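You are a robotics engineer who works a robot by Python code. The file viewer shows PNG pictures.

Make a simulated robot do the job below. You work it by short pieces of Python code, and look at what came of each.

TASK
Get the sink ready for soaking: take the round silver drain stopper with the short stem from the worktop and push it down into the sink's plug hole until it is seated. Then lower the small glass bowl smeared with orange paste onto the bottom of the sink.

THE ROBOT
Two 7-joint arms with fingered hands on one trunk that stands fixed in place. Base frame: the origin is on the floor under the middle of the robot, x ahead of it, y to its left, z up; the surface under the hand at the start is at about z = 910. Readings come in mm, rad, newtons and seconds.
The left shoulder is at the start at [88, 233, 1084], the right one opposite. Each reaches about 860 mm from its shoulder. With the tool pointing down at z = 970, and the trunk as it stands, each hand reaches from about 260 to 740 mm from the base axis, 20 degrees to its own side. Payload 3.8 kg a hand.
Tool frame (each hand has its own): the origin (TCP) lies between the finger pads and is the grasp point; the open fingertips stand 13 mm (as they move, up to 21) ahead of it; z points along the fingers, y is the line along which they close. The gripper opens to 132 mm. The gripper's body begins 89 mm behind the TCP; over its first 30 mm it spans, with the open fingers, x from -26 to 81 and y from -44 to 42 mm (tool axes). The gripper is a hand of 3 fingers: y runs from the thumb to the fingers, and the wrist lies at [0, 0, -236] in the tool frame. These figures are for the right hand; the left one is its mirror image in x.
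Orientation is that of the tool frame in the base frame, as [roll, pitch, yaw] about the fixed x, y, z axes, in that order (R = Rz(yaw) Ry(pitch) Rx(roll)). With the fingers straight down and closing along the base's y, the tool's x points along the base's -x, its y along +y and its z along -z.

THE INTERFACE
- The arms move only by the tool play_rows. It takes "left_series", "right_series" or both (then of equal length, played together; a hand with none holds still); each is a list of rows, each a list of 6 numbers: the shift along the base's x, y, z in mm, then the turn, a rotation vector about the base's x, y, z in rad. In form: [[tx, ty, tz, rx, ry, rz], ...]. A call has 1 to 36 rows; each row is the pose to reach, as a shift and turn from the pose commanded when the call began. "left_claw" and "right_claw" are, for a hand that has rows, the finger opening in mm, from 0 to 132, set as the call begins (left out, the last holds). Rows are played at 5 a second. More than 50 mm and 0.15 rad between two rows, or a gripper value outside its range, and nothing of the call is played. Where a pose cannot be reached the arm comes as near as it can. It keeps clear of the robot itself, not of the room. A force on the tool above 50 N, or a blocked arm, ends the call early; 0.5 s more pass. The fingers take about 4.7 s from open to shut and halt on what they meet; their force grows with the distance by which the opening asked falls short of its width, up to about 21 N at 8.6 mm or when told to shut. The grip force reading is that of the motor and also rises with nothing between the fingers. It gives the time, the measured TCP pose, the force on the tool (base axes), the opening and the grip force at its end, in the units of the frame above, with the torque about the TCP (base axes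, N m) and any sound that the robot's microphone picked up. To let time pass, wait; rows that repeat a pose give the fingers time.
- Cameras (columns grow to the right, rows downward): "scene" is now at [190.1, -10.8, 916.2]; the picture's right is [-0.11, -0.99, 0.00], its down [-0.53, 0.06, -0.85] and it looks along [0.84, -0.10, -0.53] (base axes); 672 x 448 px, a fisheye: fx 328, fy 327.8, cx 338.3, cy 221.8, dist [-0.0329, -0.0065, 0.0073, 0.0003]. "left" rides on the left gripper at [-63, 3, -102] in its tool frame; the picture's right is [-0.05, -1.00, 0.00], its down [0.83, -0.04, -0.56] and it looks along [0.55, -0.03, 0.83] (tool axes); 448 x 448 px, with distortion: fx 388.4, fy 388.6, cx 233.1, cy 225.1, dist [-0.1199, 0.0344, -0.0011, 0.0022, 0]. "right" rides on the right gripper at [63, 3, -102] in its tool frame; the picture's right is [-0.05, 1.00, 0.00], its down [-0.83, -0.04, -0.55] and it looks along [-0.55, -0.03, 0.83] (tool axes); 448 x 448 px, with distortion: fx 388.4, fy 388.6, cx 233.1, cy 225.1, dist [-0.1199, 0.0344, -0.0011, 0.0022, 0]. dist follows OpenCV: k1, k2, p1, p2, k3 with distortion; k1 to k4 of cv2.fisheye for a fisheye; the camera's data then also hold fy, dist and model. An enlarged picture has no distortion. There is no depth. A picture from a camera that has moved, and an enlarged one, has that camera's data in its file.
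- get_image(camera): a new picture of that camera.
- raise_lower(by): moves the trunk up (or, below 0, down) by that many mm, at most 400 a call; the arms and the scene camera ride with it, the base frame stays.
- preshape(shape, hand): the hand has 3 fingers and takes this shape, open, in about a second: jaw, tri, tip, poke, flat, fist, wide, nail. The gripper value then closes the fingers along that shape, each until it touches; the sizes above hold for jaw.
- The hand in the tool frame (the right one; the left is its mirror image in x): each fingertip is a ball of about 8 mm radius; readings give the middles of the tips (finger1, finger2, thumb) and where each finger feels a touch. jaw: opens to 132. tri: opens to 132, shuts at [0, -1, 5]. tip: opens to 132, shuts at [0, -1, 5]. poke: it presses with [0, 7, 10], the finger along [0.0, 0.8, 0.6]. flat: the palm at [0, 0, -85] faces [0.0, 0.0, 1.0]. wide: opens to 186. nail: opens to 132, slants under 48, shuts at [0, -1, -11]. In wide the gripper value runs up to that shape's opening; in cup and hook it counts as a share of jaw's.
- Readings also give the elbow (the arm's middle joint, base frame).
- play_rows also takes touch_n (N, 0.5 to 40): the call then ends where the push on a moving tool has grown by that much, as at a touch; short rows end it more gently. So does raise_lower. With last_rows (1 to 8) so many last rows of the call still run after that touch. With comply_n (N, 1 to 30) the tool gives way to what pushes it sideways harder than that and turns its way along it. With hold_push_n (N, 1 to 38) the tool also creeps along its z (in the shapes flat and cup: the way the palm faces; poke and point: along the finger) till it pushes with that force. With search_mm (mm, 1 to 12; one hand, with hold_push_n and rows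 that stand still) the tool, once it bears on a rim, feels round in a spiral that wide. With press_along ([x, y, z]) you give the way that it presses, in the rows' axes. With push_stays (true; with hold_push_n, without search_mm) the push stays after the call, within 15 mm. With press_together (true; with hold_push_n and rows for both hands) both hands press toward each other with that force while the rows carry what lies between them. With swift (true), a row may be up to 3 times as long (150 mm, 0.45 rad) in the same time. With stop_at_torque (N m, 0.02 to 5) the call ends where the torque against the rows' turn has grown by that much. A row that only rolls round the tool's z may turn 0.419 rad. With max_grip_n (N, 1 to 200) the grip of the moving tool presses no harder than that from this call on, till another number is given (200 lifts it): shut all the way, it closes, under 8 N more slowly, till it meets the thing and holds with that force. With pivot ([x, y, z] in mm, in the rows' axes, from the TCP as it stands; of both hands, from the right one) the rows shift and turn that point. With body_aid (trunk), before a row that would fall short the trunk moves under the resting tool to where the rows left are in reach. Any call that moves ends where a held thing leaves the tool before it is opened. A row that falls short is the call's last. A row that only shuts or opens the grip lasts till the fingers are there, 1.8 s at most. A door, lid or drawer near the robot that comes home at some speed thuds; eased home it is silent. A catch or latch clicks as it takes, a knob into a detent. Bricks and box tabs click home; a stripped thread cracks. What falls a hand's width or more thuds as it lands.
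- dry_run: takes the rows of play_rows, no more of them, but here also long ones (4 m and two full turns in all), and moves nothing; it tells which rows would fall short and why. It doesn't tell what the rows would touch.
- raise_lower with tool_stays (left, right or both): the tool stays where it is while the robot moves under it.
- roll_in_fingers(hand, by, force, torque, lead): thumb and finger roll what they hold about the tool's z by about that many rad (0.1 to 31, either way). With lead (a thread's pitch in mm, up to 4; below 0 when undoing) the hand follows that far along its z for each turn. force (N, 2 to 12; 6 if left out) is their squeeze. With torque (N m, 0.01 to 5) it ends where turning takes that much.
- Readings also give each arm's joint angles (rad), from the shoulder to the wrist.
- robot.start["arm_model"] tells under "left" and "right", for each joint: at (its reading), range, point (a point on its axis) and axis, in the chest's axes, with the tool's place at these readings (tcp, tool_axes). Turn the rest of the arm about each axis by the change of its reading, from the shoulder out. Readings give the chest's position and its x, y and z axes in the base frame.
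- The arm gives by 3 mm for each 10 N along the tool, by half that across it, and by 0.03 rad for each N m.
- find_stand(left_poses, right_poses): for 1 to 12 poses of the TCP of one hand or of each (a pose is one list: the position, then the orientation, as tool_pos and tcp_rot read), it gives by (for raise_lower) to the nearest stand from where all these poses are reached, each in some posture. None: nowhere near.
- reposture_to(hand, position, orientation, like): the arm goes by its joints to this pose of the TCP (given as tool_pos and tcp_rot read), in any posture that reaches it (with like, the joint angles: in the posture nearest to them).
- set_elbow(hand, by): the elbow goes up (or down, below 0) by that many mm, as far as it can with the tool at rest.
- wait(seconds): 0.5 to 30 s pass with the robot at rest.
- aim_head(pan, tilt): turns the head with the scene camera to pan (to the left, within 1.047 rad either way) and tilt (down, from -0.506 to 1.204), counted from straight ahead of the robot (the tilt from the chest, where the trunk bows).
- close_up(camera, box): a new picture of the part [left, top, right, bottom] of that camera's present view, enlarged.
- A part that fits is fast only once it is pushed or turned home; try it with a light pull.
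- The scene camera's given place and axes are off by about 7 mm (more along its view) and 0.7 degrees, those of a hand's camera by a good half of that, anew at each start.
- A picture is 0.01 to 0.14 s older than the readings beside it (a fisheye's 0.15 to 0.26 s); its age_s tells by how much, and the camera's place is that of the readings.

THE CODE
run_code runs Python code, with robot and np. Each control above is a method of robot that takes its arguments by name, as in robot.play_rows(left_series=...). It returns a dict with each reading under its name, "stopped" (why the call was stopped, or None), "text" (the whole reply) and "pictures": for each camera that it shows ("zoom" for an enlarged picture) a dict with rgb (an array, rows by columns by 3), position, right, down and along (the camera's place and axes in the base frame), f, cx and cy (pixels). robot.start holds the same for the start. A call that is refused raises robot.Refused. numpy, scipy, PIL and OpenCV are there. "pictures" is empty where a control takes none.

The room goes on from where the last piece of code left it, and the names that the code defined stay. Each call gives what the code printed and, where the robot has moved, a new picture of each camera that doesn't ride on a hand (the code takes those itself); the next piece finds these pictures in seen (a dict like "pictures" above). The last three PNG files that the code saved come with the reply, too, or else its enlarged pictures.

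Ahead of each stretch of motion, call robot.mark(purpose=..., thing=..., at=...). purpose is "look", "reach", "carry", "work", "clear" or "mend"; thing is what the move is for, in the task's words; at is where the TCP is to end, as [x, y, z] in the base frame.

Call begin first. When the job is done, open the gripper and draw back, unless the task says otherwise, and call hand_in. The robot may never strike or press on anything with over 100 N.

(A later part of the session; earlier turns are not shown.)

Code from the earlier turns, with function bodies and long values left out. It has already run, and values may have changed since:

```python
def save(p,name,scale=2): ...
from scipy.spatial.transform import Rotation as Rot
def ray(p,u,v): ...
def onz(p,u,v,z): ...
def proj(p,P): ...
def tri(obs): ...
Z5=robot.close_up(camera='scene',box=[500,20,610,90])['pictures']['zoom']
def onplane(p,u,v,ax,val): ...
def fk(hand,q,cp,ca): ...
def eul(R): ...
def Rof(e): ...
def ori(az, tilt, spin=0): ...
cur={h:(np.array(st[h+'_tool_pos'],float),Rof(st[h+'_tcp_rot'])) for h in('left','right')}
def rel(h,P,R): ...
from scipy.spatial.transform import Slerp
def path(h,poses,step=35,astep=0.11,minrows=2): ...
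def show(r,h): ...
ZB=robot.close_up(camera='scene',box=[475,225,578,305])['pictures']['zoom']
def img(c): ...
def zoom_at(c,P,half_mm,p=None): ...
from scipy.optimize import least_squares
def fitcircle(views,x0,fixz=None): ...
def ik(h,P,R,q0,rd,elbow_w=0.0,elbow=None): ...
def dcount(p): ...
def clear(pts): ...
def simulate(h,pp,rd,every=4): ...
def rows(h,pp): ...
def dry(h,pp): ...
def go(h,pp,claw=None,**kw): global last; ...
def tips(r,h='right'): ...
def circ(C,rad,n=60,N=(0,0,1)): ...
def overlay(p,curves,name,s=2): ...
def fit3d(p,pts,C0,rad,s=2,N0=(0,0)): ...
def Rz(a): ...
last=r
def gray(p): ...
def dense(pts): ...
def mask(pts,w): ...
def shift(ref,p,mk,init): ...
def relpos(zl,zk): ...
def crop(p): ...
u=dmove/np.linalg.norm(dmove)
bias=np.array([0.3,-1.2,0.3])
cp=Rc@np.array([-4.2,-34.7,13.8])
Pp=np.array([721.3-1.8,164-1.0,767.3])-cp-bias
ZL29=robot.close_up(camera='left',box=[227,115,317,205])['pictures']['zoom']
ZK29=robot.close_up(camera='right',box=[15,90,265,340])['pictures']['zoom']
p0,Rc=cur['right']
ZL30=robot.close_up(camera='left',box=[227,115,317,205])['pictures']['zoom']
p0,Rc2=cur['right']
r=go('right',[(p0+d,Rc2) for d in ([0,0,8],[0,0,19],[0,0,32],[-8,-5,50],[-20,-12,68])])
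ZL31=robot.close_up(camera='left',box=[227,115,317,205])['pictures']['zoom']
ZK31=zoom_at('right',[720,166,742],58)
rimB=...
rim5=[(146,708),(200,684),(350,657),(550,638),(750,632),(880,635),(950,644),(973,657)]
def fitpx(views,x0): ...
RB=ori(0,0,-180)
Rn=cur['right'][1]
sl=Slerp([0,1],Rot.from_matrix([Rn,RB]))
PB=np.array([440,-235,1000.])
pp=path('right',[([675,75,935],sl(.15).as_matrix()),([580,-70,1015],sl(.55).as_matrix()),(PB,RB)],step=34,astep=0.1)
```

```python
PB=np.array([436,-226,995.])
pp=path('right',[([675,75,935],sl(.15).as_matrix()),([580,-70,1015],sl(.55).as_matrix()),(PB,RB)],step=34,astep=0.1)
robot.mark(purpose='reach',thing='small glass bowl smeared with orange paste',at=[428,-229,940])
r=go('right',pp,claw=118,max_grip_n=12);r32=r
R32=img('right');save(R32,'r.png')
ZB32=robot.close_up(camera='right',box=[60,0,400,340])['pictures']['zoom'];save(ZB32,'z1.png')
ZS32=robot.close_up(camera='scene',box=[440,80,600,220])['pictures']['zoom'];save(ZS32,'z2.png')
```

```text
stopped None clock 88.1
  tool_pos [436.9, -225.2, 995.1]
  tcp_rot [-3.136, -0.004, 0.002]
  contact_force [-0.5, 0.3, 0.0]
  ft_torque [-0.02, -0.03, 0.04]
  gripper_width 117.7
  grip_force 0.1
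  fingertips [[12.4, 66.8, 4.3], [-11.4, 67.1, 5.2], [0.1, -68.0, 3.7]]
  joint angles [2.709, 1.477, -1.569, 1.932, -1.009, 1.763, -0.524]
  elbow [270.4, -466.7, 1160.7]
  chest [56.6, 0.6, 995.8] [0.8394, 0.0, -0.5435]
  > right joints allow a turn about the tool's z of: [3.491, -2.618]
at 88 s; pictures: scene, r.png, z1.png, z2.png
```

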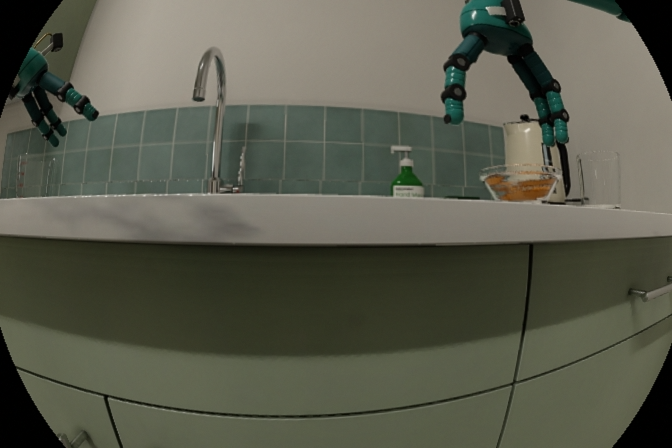

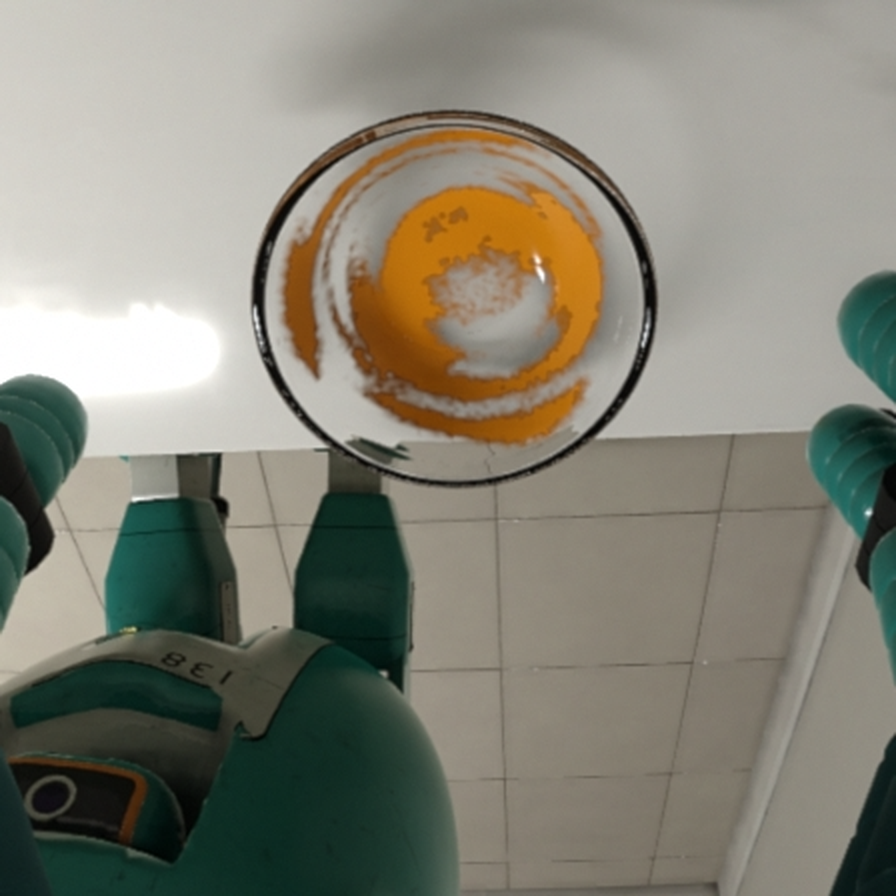

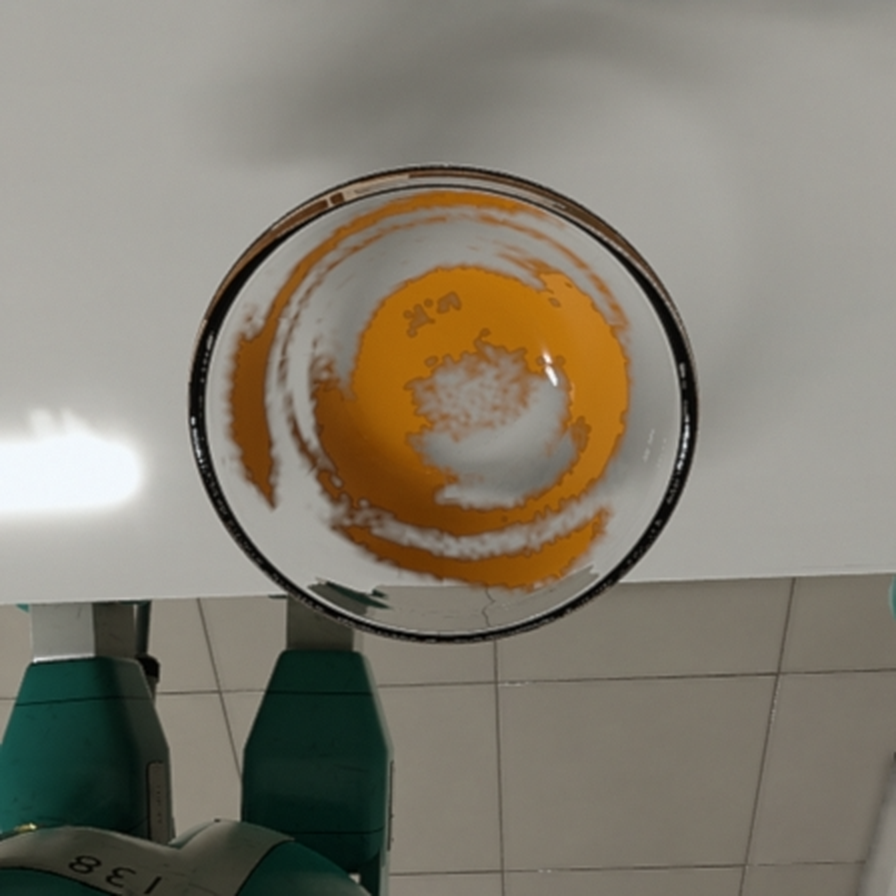

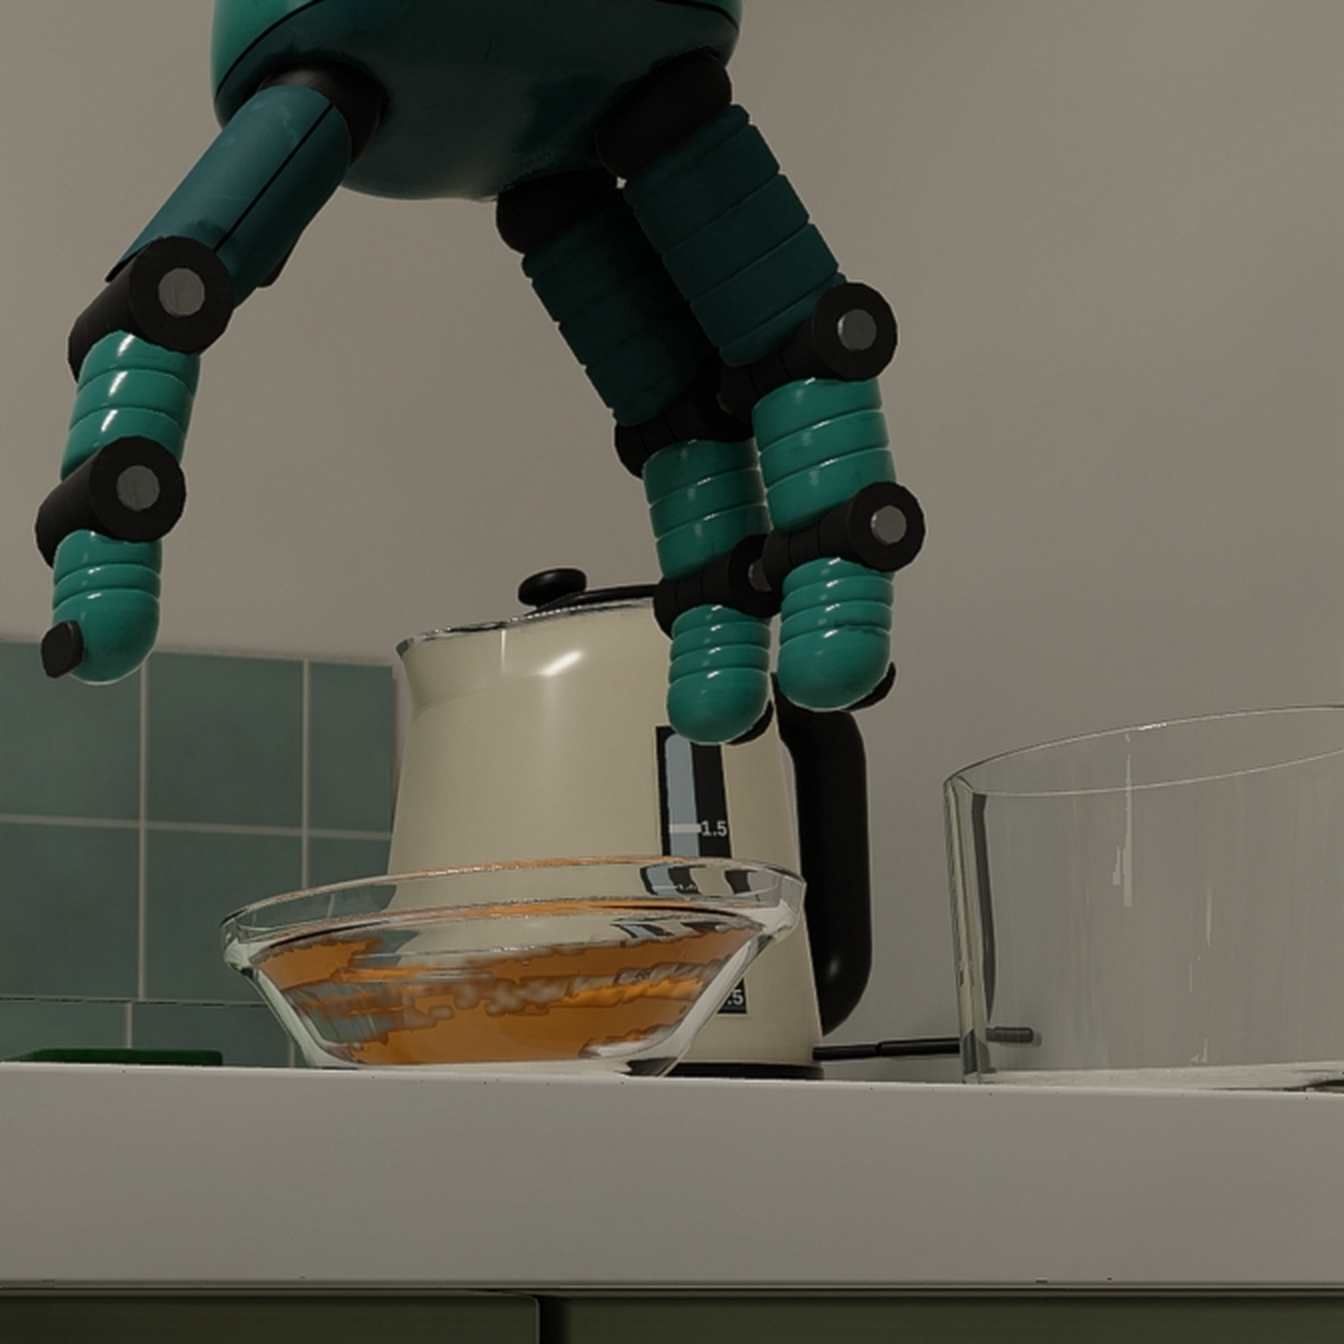

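```python
rim=[(189,410),(198,480),(232,552),(290,608),(360,636),(450,645),(530,632),(600,598),(660,535),(691,460),(698,395),(672,295),(610,225),(530,187),(440,177),(350,192),(270,240),(215,315)]
for z in (942,945,948): print(fitcircle([(ZB32,rim)],[432,-228,z,44],z))
c=fitcircle([(ZB32,rim)],[432,-228,945,44],945)[0]
B=np.array([c[0]+0.6,c[1]-2.4,940.5]);print(B)
assert abs(B[0]-430)<12 and abs(B[1]+228)<8
bias=np.array(r32['right_tool_pos'])-cur['right'][0]
robot.mark(purpose='reach',thing='small glass bowl smeared with orange paste',at=[float(x) for x in B])
r=go('right',path('right',[(B-bias+[0,0,25],RB),(B-bias,RB)],step=12),claw=104)
save(img('right'),'z1.png')
if r['stopped'] is None and np.linalg.norm(r['right_contact_force'])<3:
    r=go('right',[cur['right']]*3,claw=70,max_grip_n=10)
r33=r
R33=img('right');save(R33,'r.png')
ZS33=robot.close_up(camera='scene',box=[440,80,600,220])['pictures']['zoom'];save(ZS33,'z2.png')
```

```text
(array([ 428.509, -222.323,  942.   ,   43.941]), np.float64(1.4991354671161687))
(array([ 429.888, -222.465,  945.   ,   43.085]), np.float64(1.4699504746190826))
(array([ 431.266, -222.606,  948.   ,   42.23 ]), np.float64(1.4407654813547808))
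[ 430.488 -224.865  940.5  ]
stopped None clock 89.7
  tool_pos [430.4, -224.0, 942.3]
  tcp_rot [-3.136, 0.004, 0.0]
  contact_force [-0.6, 0.2, -0.4]
  ft_torque [-0.01, 0.0, 0.01]
  gripper_width 103.3
  grip_force 0.0
  fingertips [[12.7, 60.1, 5.1], [-11.7, 59.5, 5.5], [0.4, -61.4, 3.8]]
  joint angles [2.609, 1.517, -1.583, 2.063, -1.075, 1.648, -0.485]
  elbow [270.5, -474.0, 1139.6]
  chest [56.5, 0.7, 995.8] [0.8394, 0.0, -0.5435]
  > right joints allow a turn about the tool's z of: [3.491, -2.618]
stopped None clock 91.3
  tool_pos [430.5, -224.0, 942.3]
  tcp_rot [-3.136, 0.002, 0.0]
  contact_force [0.3, -0.6, 0.8]
  ft_torque [0.0, -0.01, 0.02]
  gripper_width 74.4
  grip_force 10.0
  fingertips [[11.9, 43.2, 4.5], [-12.8, 44.0, 5.2], [-0.8, -50.0, 3.6]]
  joint angles [2.609, 1.518, -1.583, 2.063, -1.075, 1.648, -0.485]
  elbow [270.5, -478.1, 1139.5]
  chest [56.5, 0.7, 995.8] [0.8394, 0.0, -0.5435]
  > right_mean force: [0.01, 0.12, -0.02]
  > right_touch: [[9.9, 38.2, 3.8], [-9.9, 37.7, 4.0], [0.3, -44.2, -3.4]]
  > right joints allow a turn about the tool's z of: [3.491, -2.618]
at 91 s; pictures: scene, z1.png, r.png, z2.png
```

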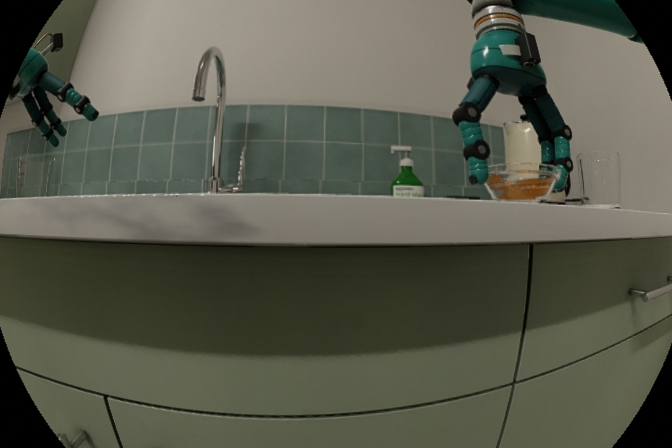

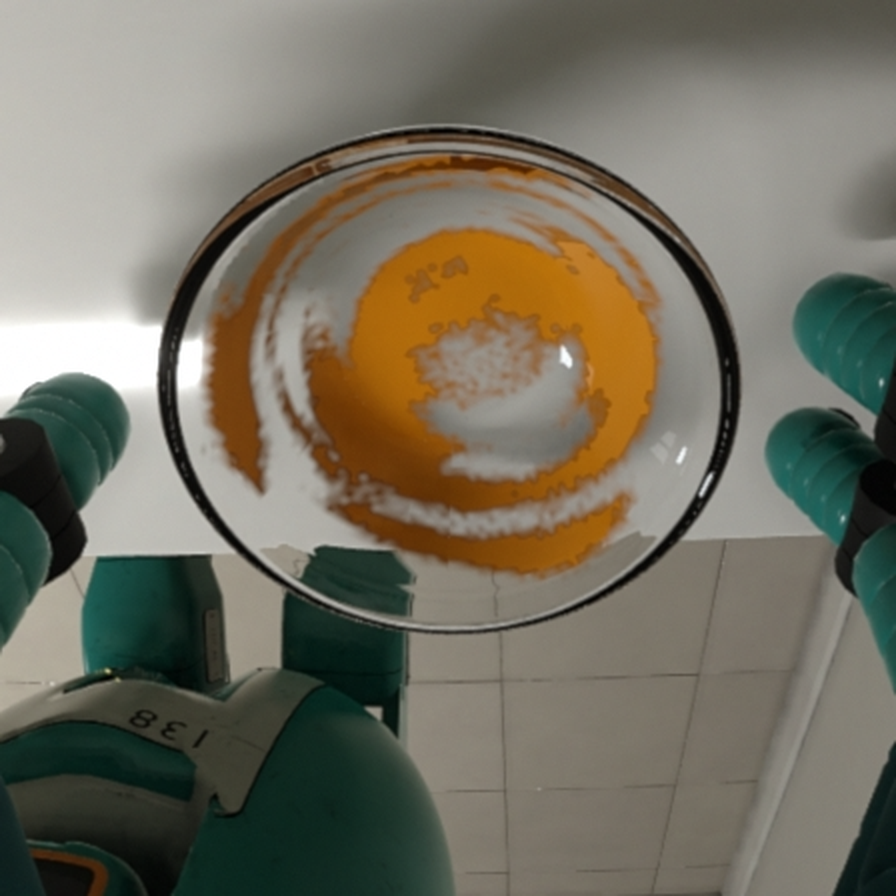

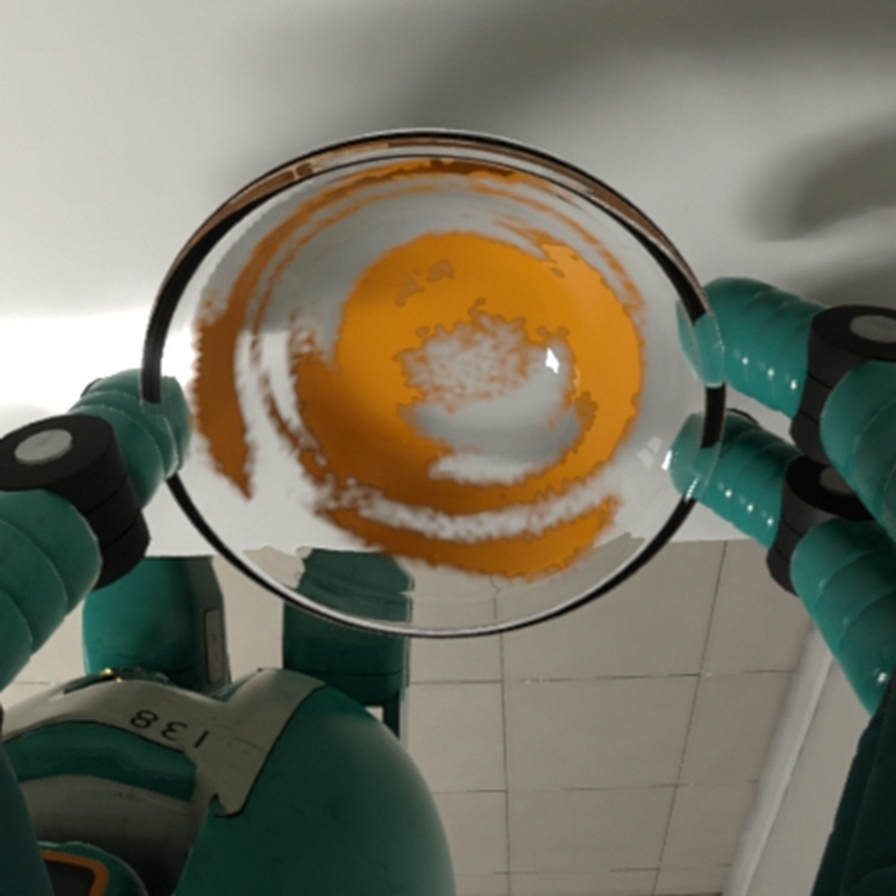

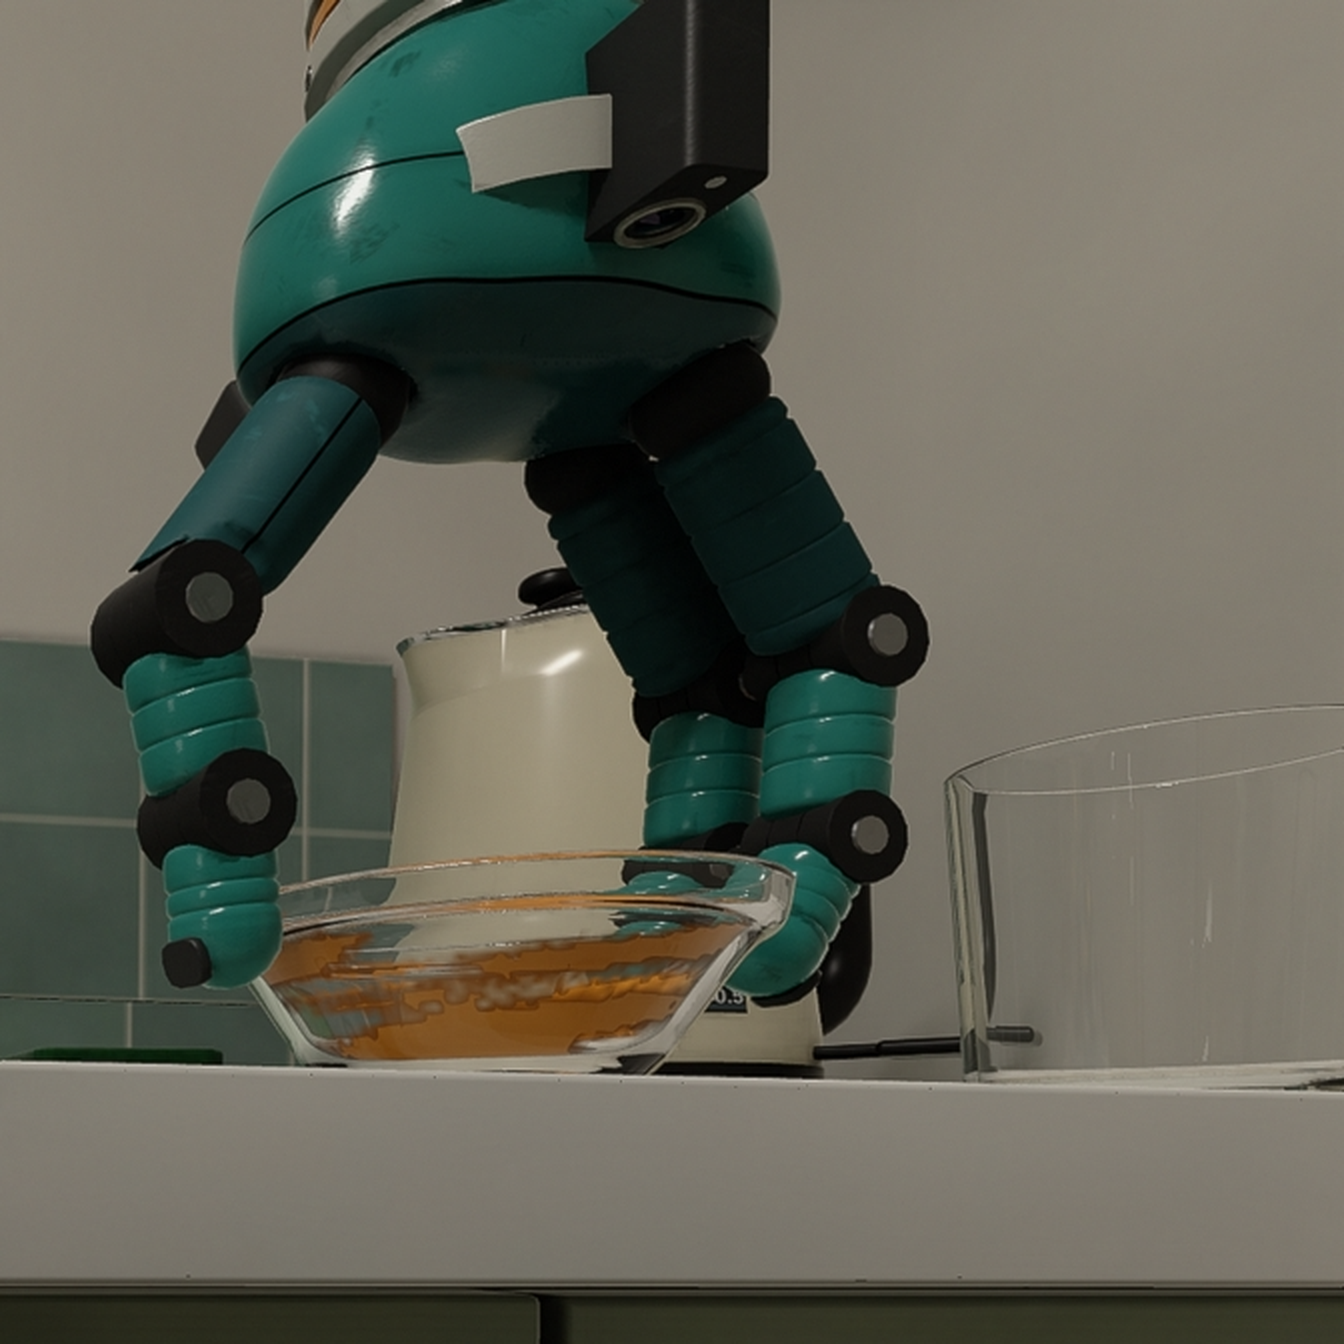

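```python
robot.mark(purpose='carry',thing='small glass bowl smeared with orange paste',at=[618,58,772])
p0=cur['right'][0]
r=go('right',path('right',[(p0+[2,2,22],RB),(p0+[35,45,50],ori(5,0,-180))],step=16));r34=r
R34=img('right');save(R34,'r.png')
ZS34=zoom_at('scene',np.array(r['right_tool_pos'])-[0,0,10],75);save(ZS34,'z2.png',1)
RP=ori(28,0,-180)
ppc=path('right',[([575,-10,992],ori(22,0,-180)),([615,52,945],RP),([618,58,860],RP),([618,58,790],RP)],step=28,astep=0.08)
print(len(ppc),dry('right',ppc+[([618,58,765],RP)]))
simulate('right',ppc+[([618,58,770],RP)],r,every=2)
```

```text
stopped None clock 93.3
  tool_pos [465.6, -180.4, 991.3]
  tcp_rot [-3.136, 0.001, 0.085]
  contact_force [-0.2, 0.0, -1.4]
  ft_torque [-0.01, 0.0, 0.0]
  gripper_width 74.6
  grip_force 10.3
  fingertips [[11.9, 43.2, 4.5], [-12.8, 44.0, 5.2], [-0.8, -50.0, 3.6]]
  joint angles [2.676, 1.316, -1.564, 1.824, -1.023, 1.721, -0.571]
  elbow [305.5, -425.6, 1166.2]
  chest [56.5, -0.4, 993.7] [0.8388, 0.0, -0.5444]
  > right_touch: [[10.1, 37.2, 4.5], [-10.7, 37.5, 4.5], [0.0, -44.1, -2.7]]
  > right joints allow a turn about the tool's z of: [3.665, -2.443]
20 every row is in reach
right fingertips at the last pose, as now bent (base frame): [[649.0, 26.0, 759.0], [628.0, 14.0, 760.0], [595.0, 103.0, 761.0]]
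0 [ 471. -171.  991.] [ 2.67  1.28 -1.56  1.79 -1.02  1.72 -0.58] 0.0 elbow [ 313. -418. 1167.] wrist [ 471. -171. 1227.] [240, 260]
2 [ 497. -131.  991.] [ 2.66  1.13 -1.56  1.66 -1.04  1.71 -0.65] 0.0 elbow [ 339. -379. 1172.] wrist [ 497. -131. 1228.] [232, 259]
4 [523. -90. 992.] [ 2.64  0.98 -1.55  1.49 -1.05  1.71 -0.73] 0.0 elbow [ 361. -335. 1172.] wrist [ 523.  -90. 1228.] [225, 257]
6 [549. -51. 992.] [ 2.63  0.83 -1.55  1.29 -1.07  1.73 -0.84] 0.0 elbow [ 377. -288. 1168.] wrist [ 549.  -51. 1228.] [218, 253]
8 [573. -13. 992.] [ 2.62  0.67 -1.55  1.06 -1.09  1.75 -0.98] 0.0 elbow [ 387. -238. 1161.] wrist [ 573.  -13. 1228.] [212, 246]
10 [600.  28. 976.] [ 2.59  0.47 -1.56  0.76 -1.12  1.77 -1.15] 0.0 elbow [ 391. -174. 1142.] wrist [ 600.   28. 1213.] [199, 227]
12 [615.  53. 942.] [ 2.54  0.33 -1.58  0.58 -1.15  1.74 -1.27] 0.0 elbow [ 391. -136. 1116.] wrist [ 615.   52. 1178.] [182, 201]
14 [618.  57. 895.] [ 2.48  0.36 -1.59  0.69 -1.17  1.65 -1.21] 0.0 elbow [ 401. -147. 1097.] wrist [ 617.   57. 1132.] [166, 182]
16 [618.  58. 845.] [ 2.41  0.37 -1.61  0.78 -1.2   1.56 -1.17] 0.0 elbow [ 410. -157. 1075.] wrist [ 618.   58. 1082.] [148, 160]
18 [618.  58. 801.] [ 2.34  0.37 -1.64  0.82 -1.22  1.48 -1.14] 0.0 elbow [ 415. -161. 1054.] wrist [ 618.   58. 1037.] [131, 130]
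20 [618  58 770] [ 2.3   0.36 -1.65  0.83 -1.24  1.43 -1.13] 0.0 elbow [ 417. -162. 1038.] wrist [ 618.   58. 1006.] [118, 106]
at 93 s; pictures: scene, r.png, z2.png
```

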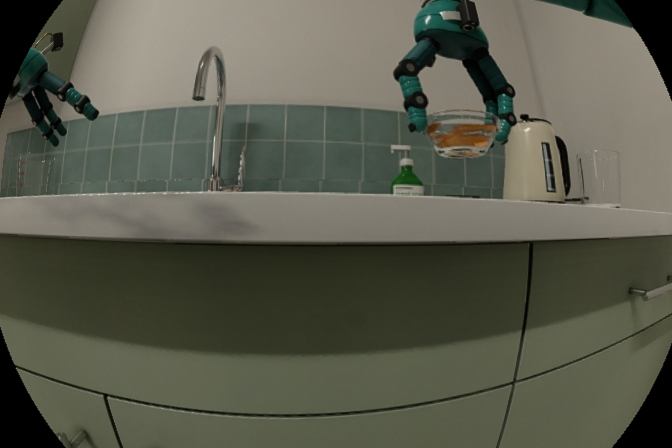

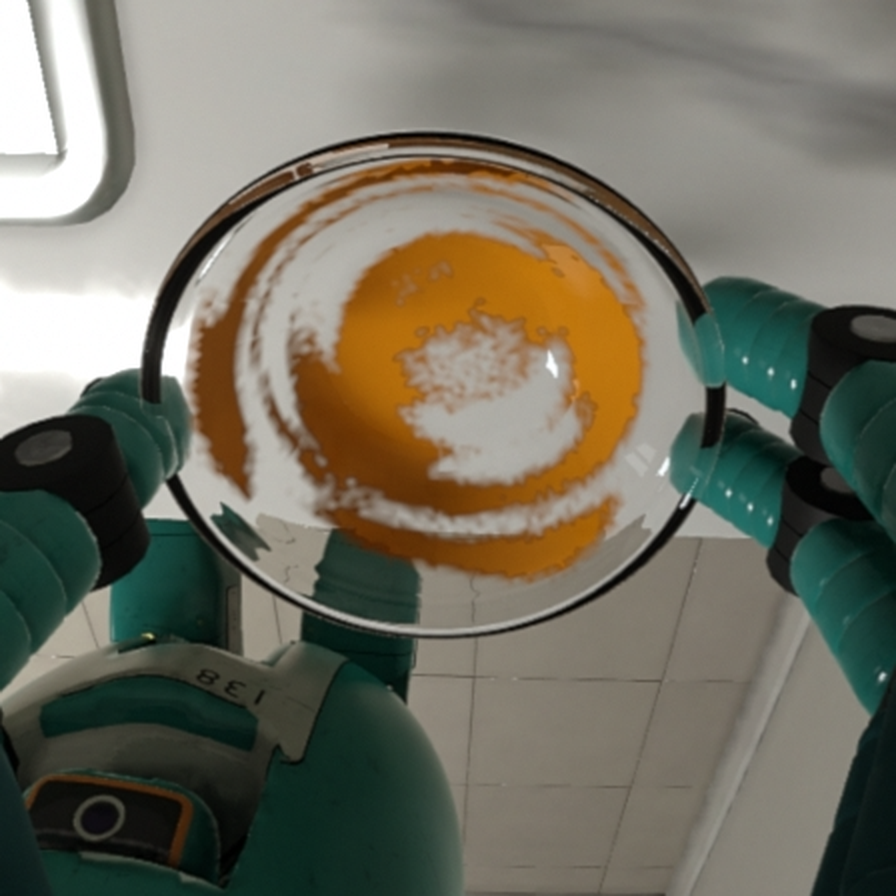

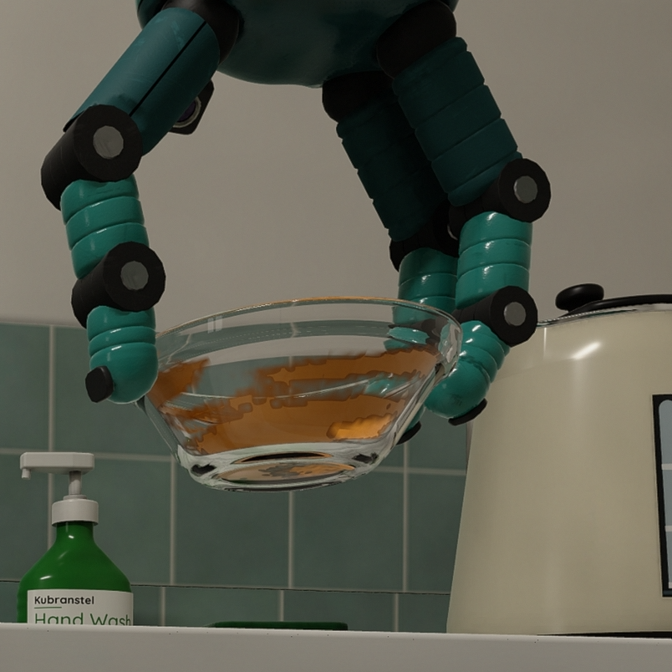

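```python
PX=np.array([610,52,0.])
robot.mark(purpose='carry',thing='small glass bowl smeared with orange paste',at=[610,52,772])
ppc=path('right',[([570,-12,990],ori(22,0,-180)),([606,47,942],RP),(PX+[0,0,860],RP),(PX+[0,0,786],RP)],step=28,astep=0.08)
r=go('right',ppc)
if r['stopped'] is None and abs(r['right_gripper_width']-74.5)<3:
    r=go('right',[(PX+[0,0,z],RP) for z in (782.5,779.5,777,775.3,774,772.7,771.4,770,768.7,767.4,766,764.5,763)],touch_n=2.5)
r35=r
L35=img('left');save(L35,'l.png');save(img('right'),'r.png')
ZL35=zoom_at('left',[610,54,760],85,L35);save(ZL35,'z1.png')
```

```text
stopped None clock 97.5
  tool_pos [608.9, 52.2, 785.6]
  tcp_rot [-3.139, 0.004, 0.487]
  contact_force [-0.4, -0.3, -0.6]
  ft_torque [0.04, -0.01, -0.02]
  gripper_width 74.6
  grip_force 9.9
  fingertips [[11.9, 43.2, 4.5], [-12.8, 44.0, 5.2], [-0.8, -50.0, 3.6]]
  joint angles [2.32, 0.412, -1.641, 0.916, -1.241, 1.443, -1.096]
  elbow [418.6, -174.6, 1052.6]
  chest [57.1, 0.8, 995.5] [0.8392, 0.0, -0.5439]
  > right_touch: [[9.8, 38.5, 3.8], [-10.2, 37.9, 3.5], [0.2, -44.5, -3.0]]
  > right joints allow a turn about the tool's z of: [4.363, -1.92]
stopped stopped in row 11 (right hand): the force on the tool changed by as much as was asked; the commanded pose now lies on the row's line, as far along as the tool got clock 100.2
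  tool_pos [611.3, 53.9, 769.3]
  tcp_rot [-3.141, 0.004, 0.487]
  contact_force [0.5, 0.9, 0.1]
  ft_torque [0.04, 0.0, -0.01]
  gripper_width 74.1
  grip_force 10.5
  fingertips [[11.9, 43.2, 4.5], [-12.8, 44.0, 5.2], [-0.8, -50.0, 3.6]]
  joint angles [2.295, 0.403, -1.648, 0.913, -1.255, 1.421, -1.096]
  elbow [420.5, -170.6, 1042.7]
  chest [56.9, 0.8, 995.5] [0.8393, 0.0, -0.5437]
  > right_touch: [[10.4, 36.8, 3.5], [-10.0, 38.0, 3.4], [-0.2, -44.2, -2.8]]
  > right joints allow a turn about the tool's z of: [4.189, -1.92]
  > stopped in row 11 (right hand): the force on the tool changed by as much as was asked; the commanded pose now lies on the row's line, as far along as the tool got
at 100 s; pictures: scene, l.png, r.png, z1.png
```

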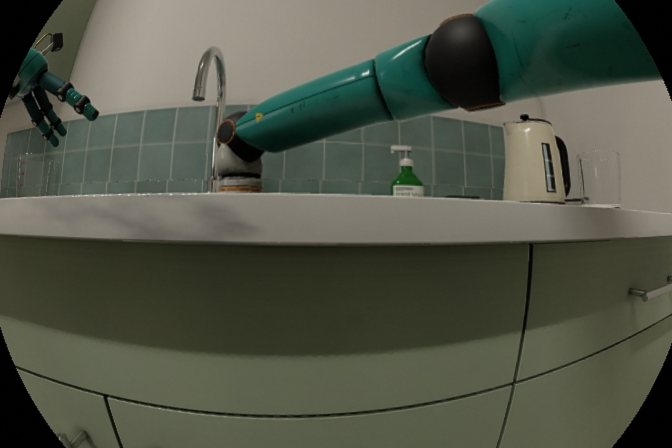

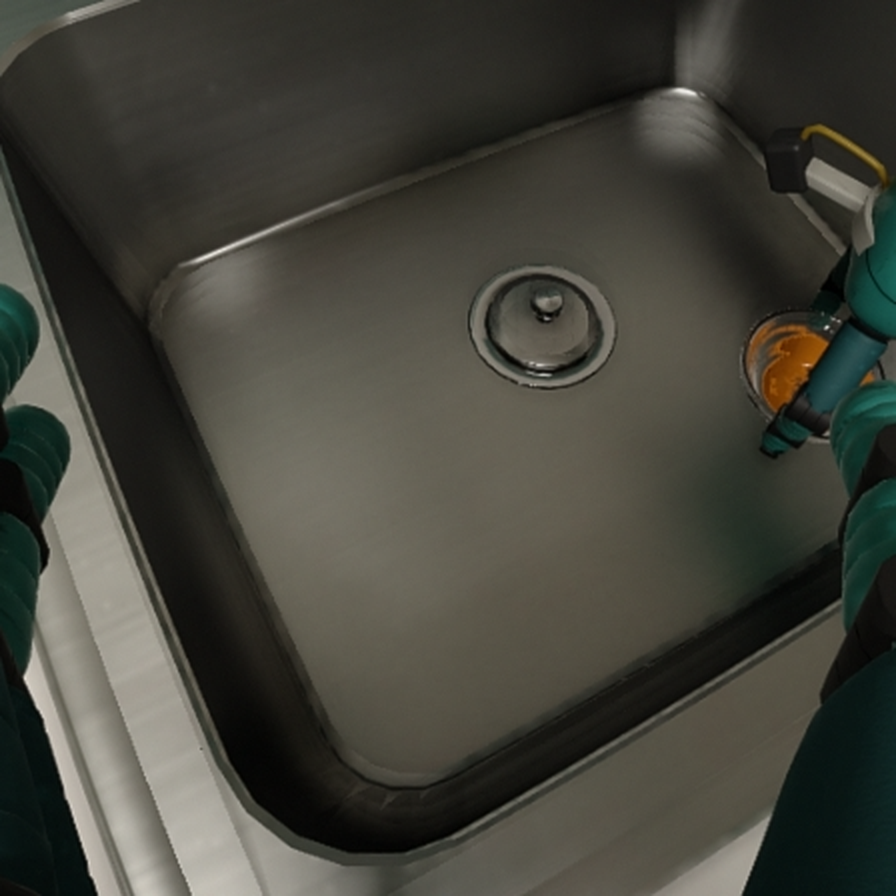

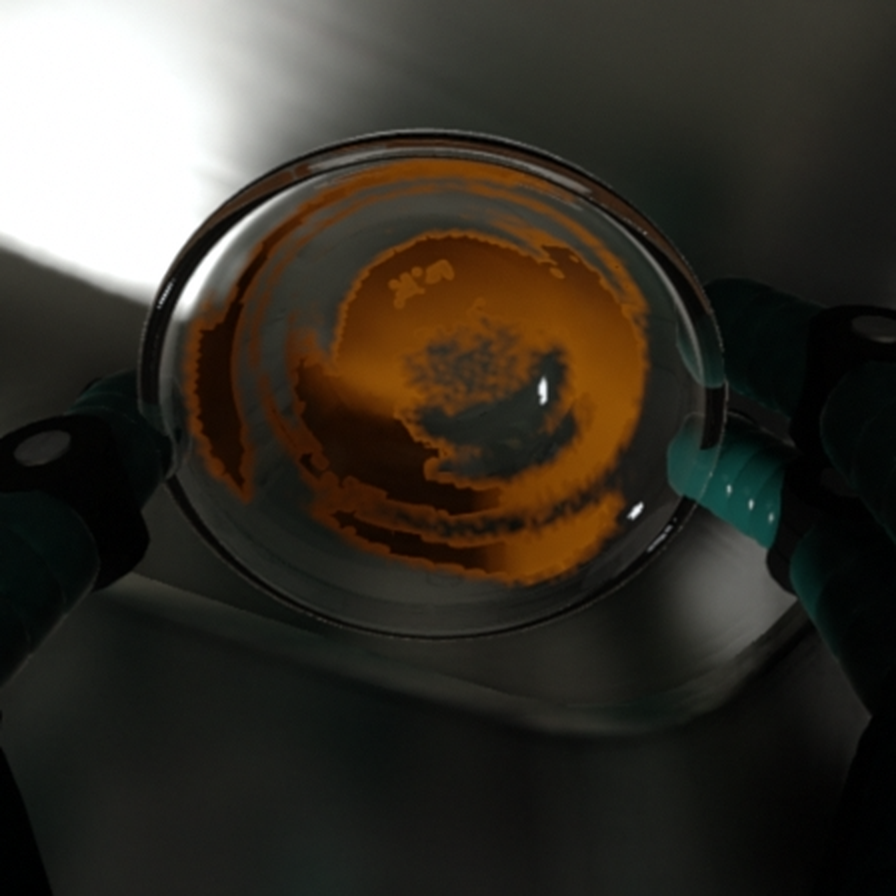

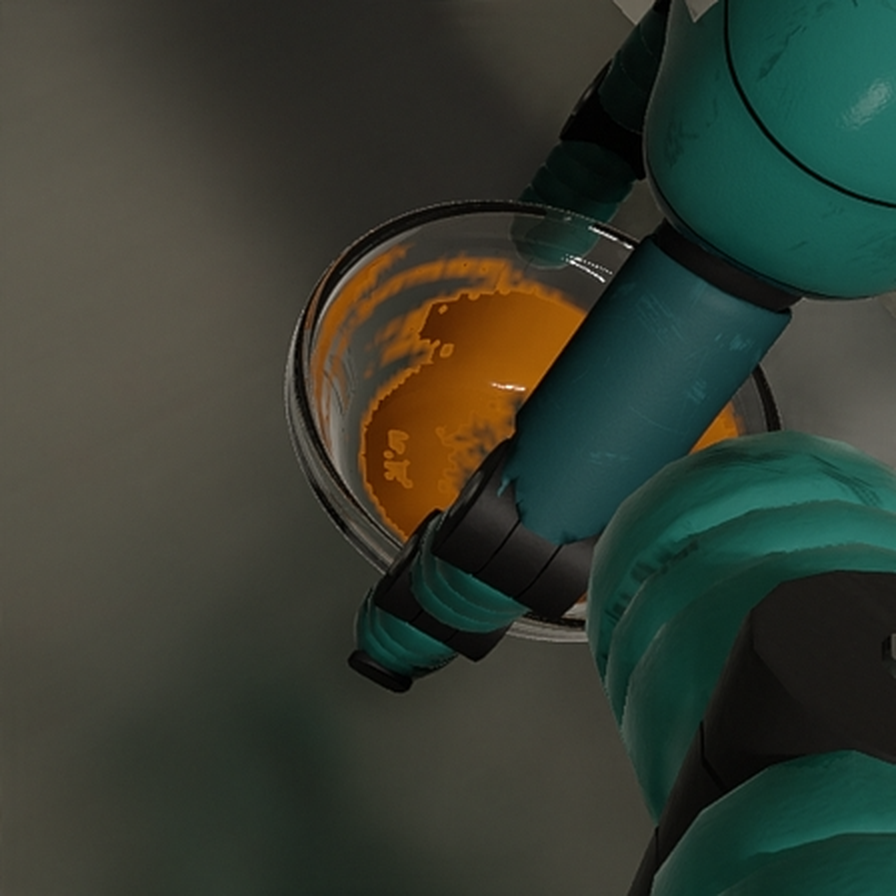

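```python
robot.mark(purpose='clear',thing='small glass bowl smeared with orange paste',at=[520,-90,1020])
p0,Rc=cur['right']
r=go('right',[(p0,Rc)],claw=110)
save(img('right'),'z1.png')
if r['right_gripper_width']>104:
    r=go('right',path('right',[(p0+[0,0,45],Rc),(p0+[-4,-4,160],Rc),([580,5,990],ori(22,0,-180)),([520,-90,1020],ori(12,0,-180))],step=30,astep=0.08))
L36=img('left');save(L36,'l.png')
ZL36=robot.close_up(camera='left',box=[225,70,448,293])['pictures']['zoom'];save(ZL36,'z2.png')
ZL37=robot.close_up(camera='left',box=[227,115,317,205])['pictures']['zoom'];save(ZL37,'z3.png')
print(relpos(ZL37,None),relpos(ZL31,None))
```

```text
stopped None clock 101.7
  tool_pos [611.2, 54.0, 769.0]
  tcp_rot [-3.141, 0.004, 0.487]
  contact_force [0.8, -1.3, 1.4]
  ft_torque [-0.01, 0.0, -0.02]
  gripper_width 108.4
  grip_force 0.0
  fingertips [[12.0, 63.5, 4.9], [-11.4, 63.1, 5.0], [0.4, -63.7, 3.9]]
  joint angles [2.295, 0.403, -1.648, 0.913, -1.255, 1.421, -1.096]
  elbow [420.5, -170.6, 1042.7]
  chest [56.9, 0.8, 995.5] [0.8393, 0.0, -0.5437]
  > right_mean force: [0.19, -0.06, 0.3]
  > right joints allow a turn about the tool's z of: [4.189, -1.92]
stopped None clock 105.1
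  tool_pos [519.2, -92.8, 1021.5]
  tcp_rot [-3.136, -0.001, 0.215]
  contact_force [0.2, 0.4, 0.5]
  ft_torque [0.03, 0.01, 0.03]
  gripper_width 108.4
  grip_force 0.1
  fingertips [[12.0, 63.5, 4.9], [-11.4, 63.1, 5.0], [0.4, -63.7, 3.9]]
  joint angles [2.667, 0.979, -1.518, 1.44, -1.038, 1.777, -0.721]
  elbow [355.2, -331.6, 1182.1]
  chest [57.0, 0.7, 995.0] [0.8389, 0.0001, -0.5442]
  > right joints allow a turn about the tool's z of: [3.84, -2.269]
(3.0, {'L': (array([ 1.288, -0.401]), (np.float64(0.95), np.float64(0.89)))}) (3.0, {'L': (array([ 1.342, -0.393]), (np.float64(0.96), np.float64(0.9)))})
at 105 s; pictures: scene, l.png, z2.png, z3.png
```

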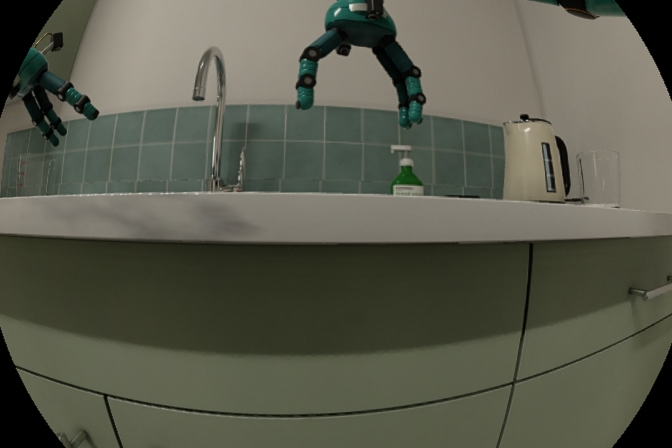

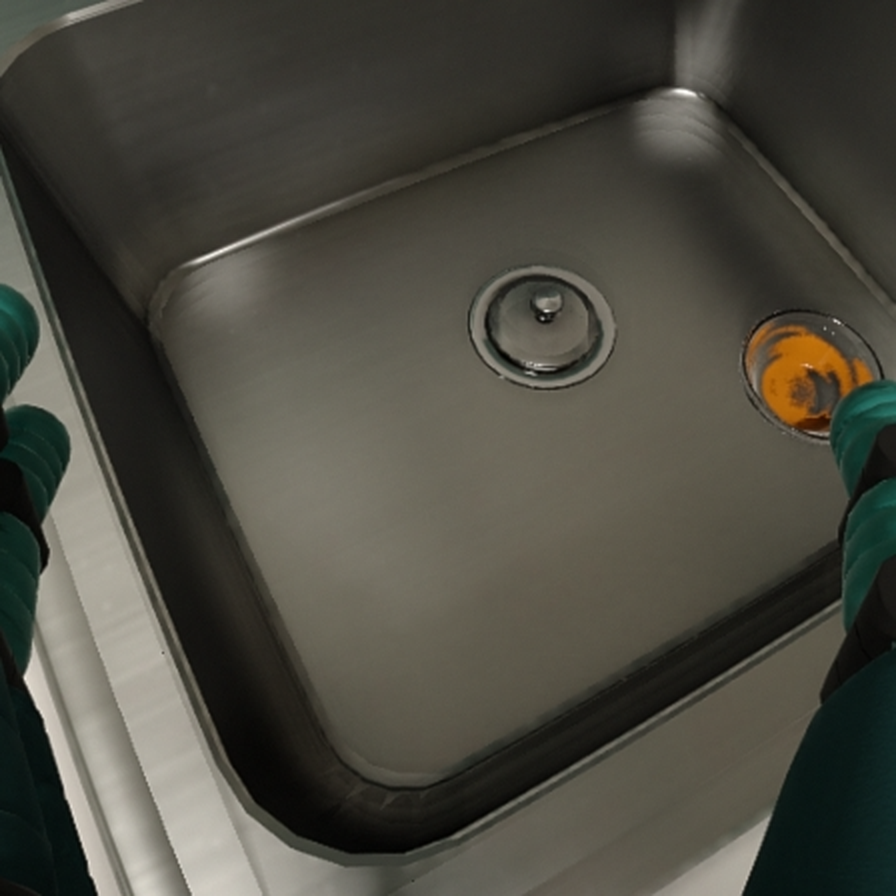

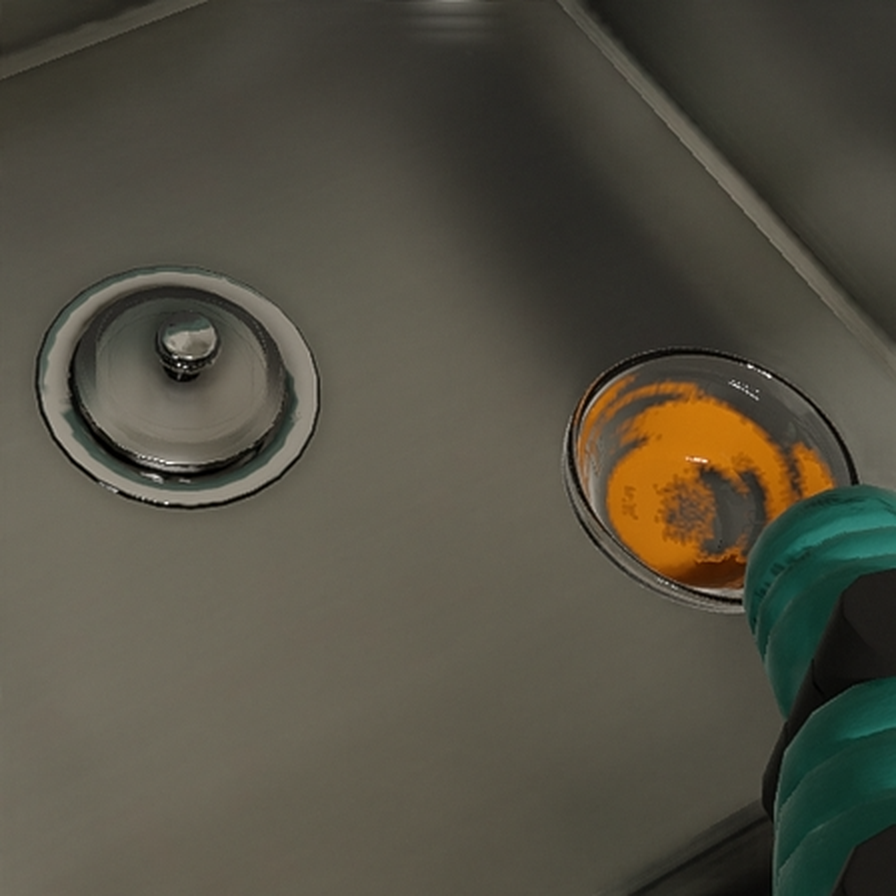

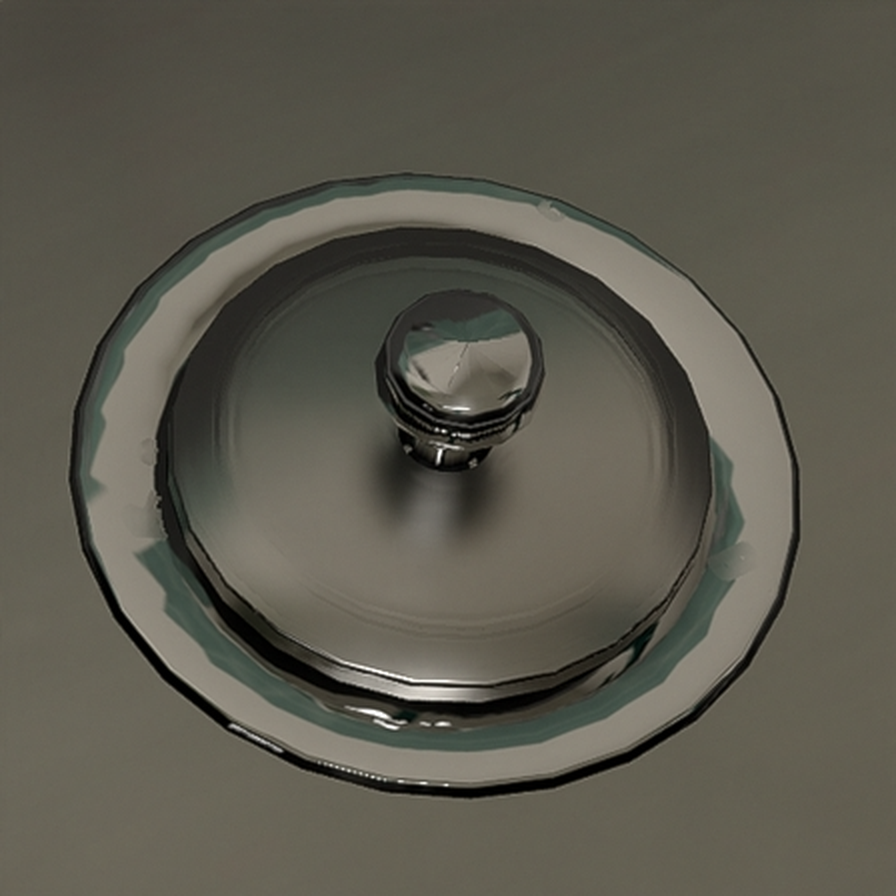

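Request:
hand_in()

```text
Handed in.
```

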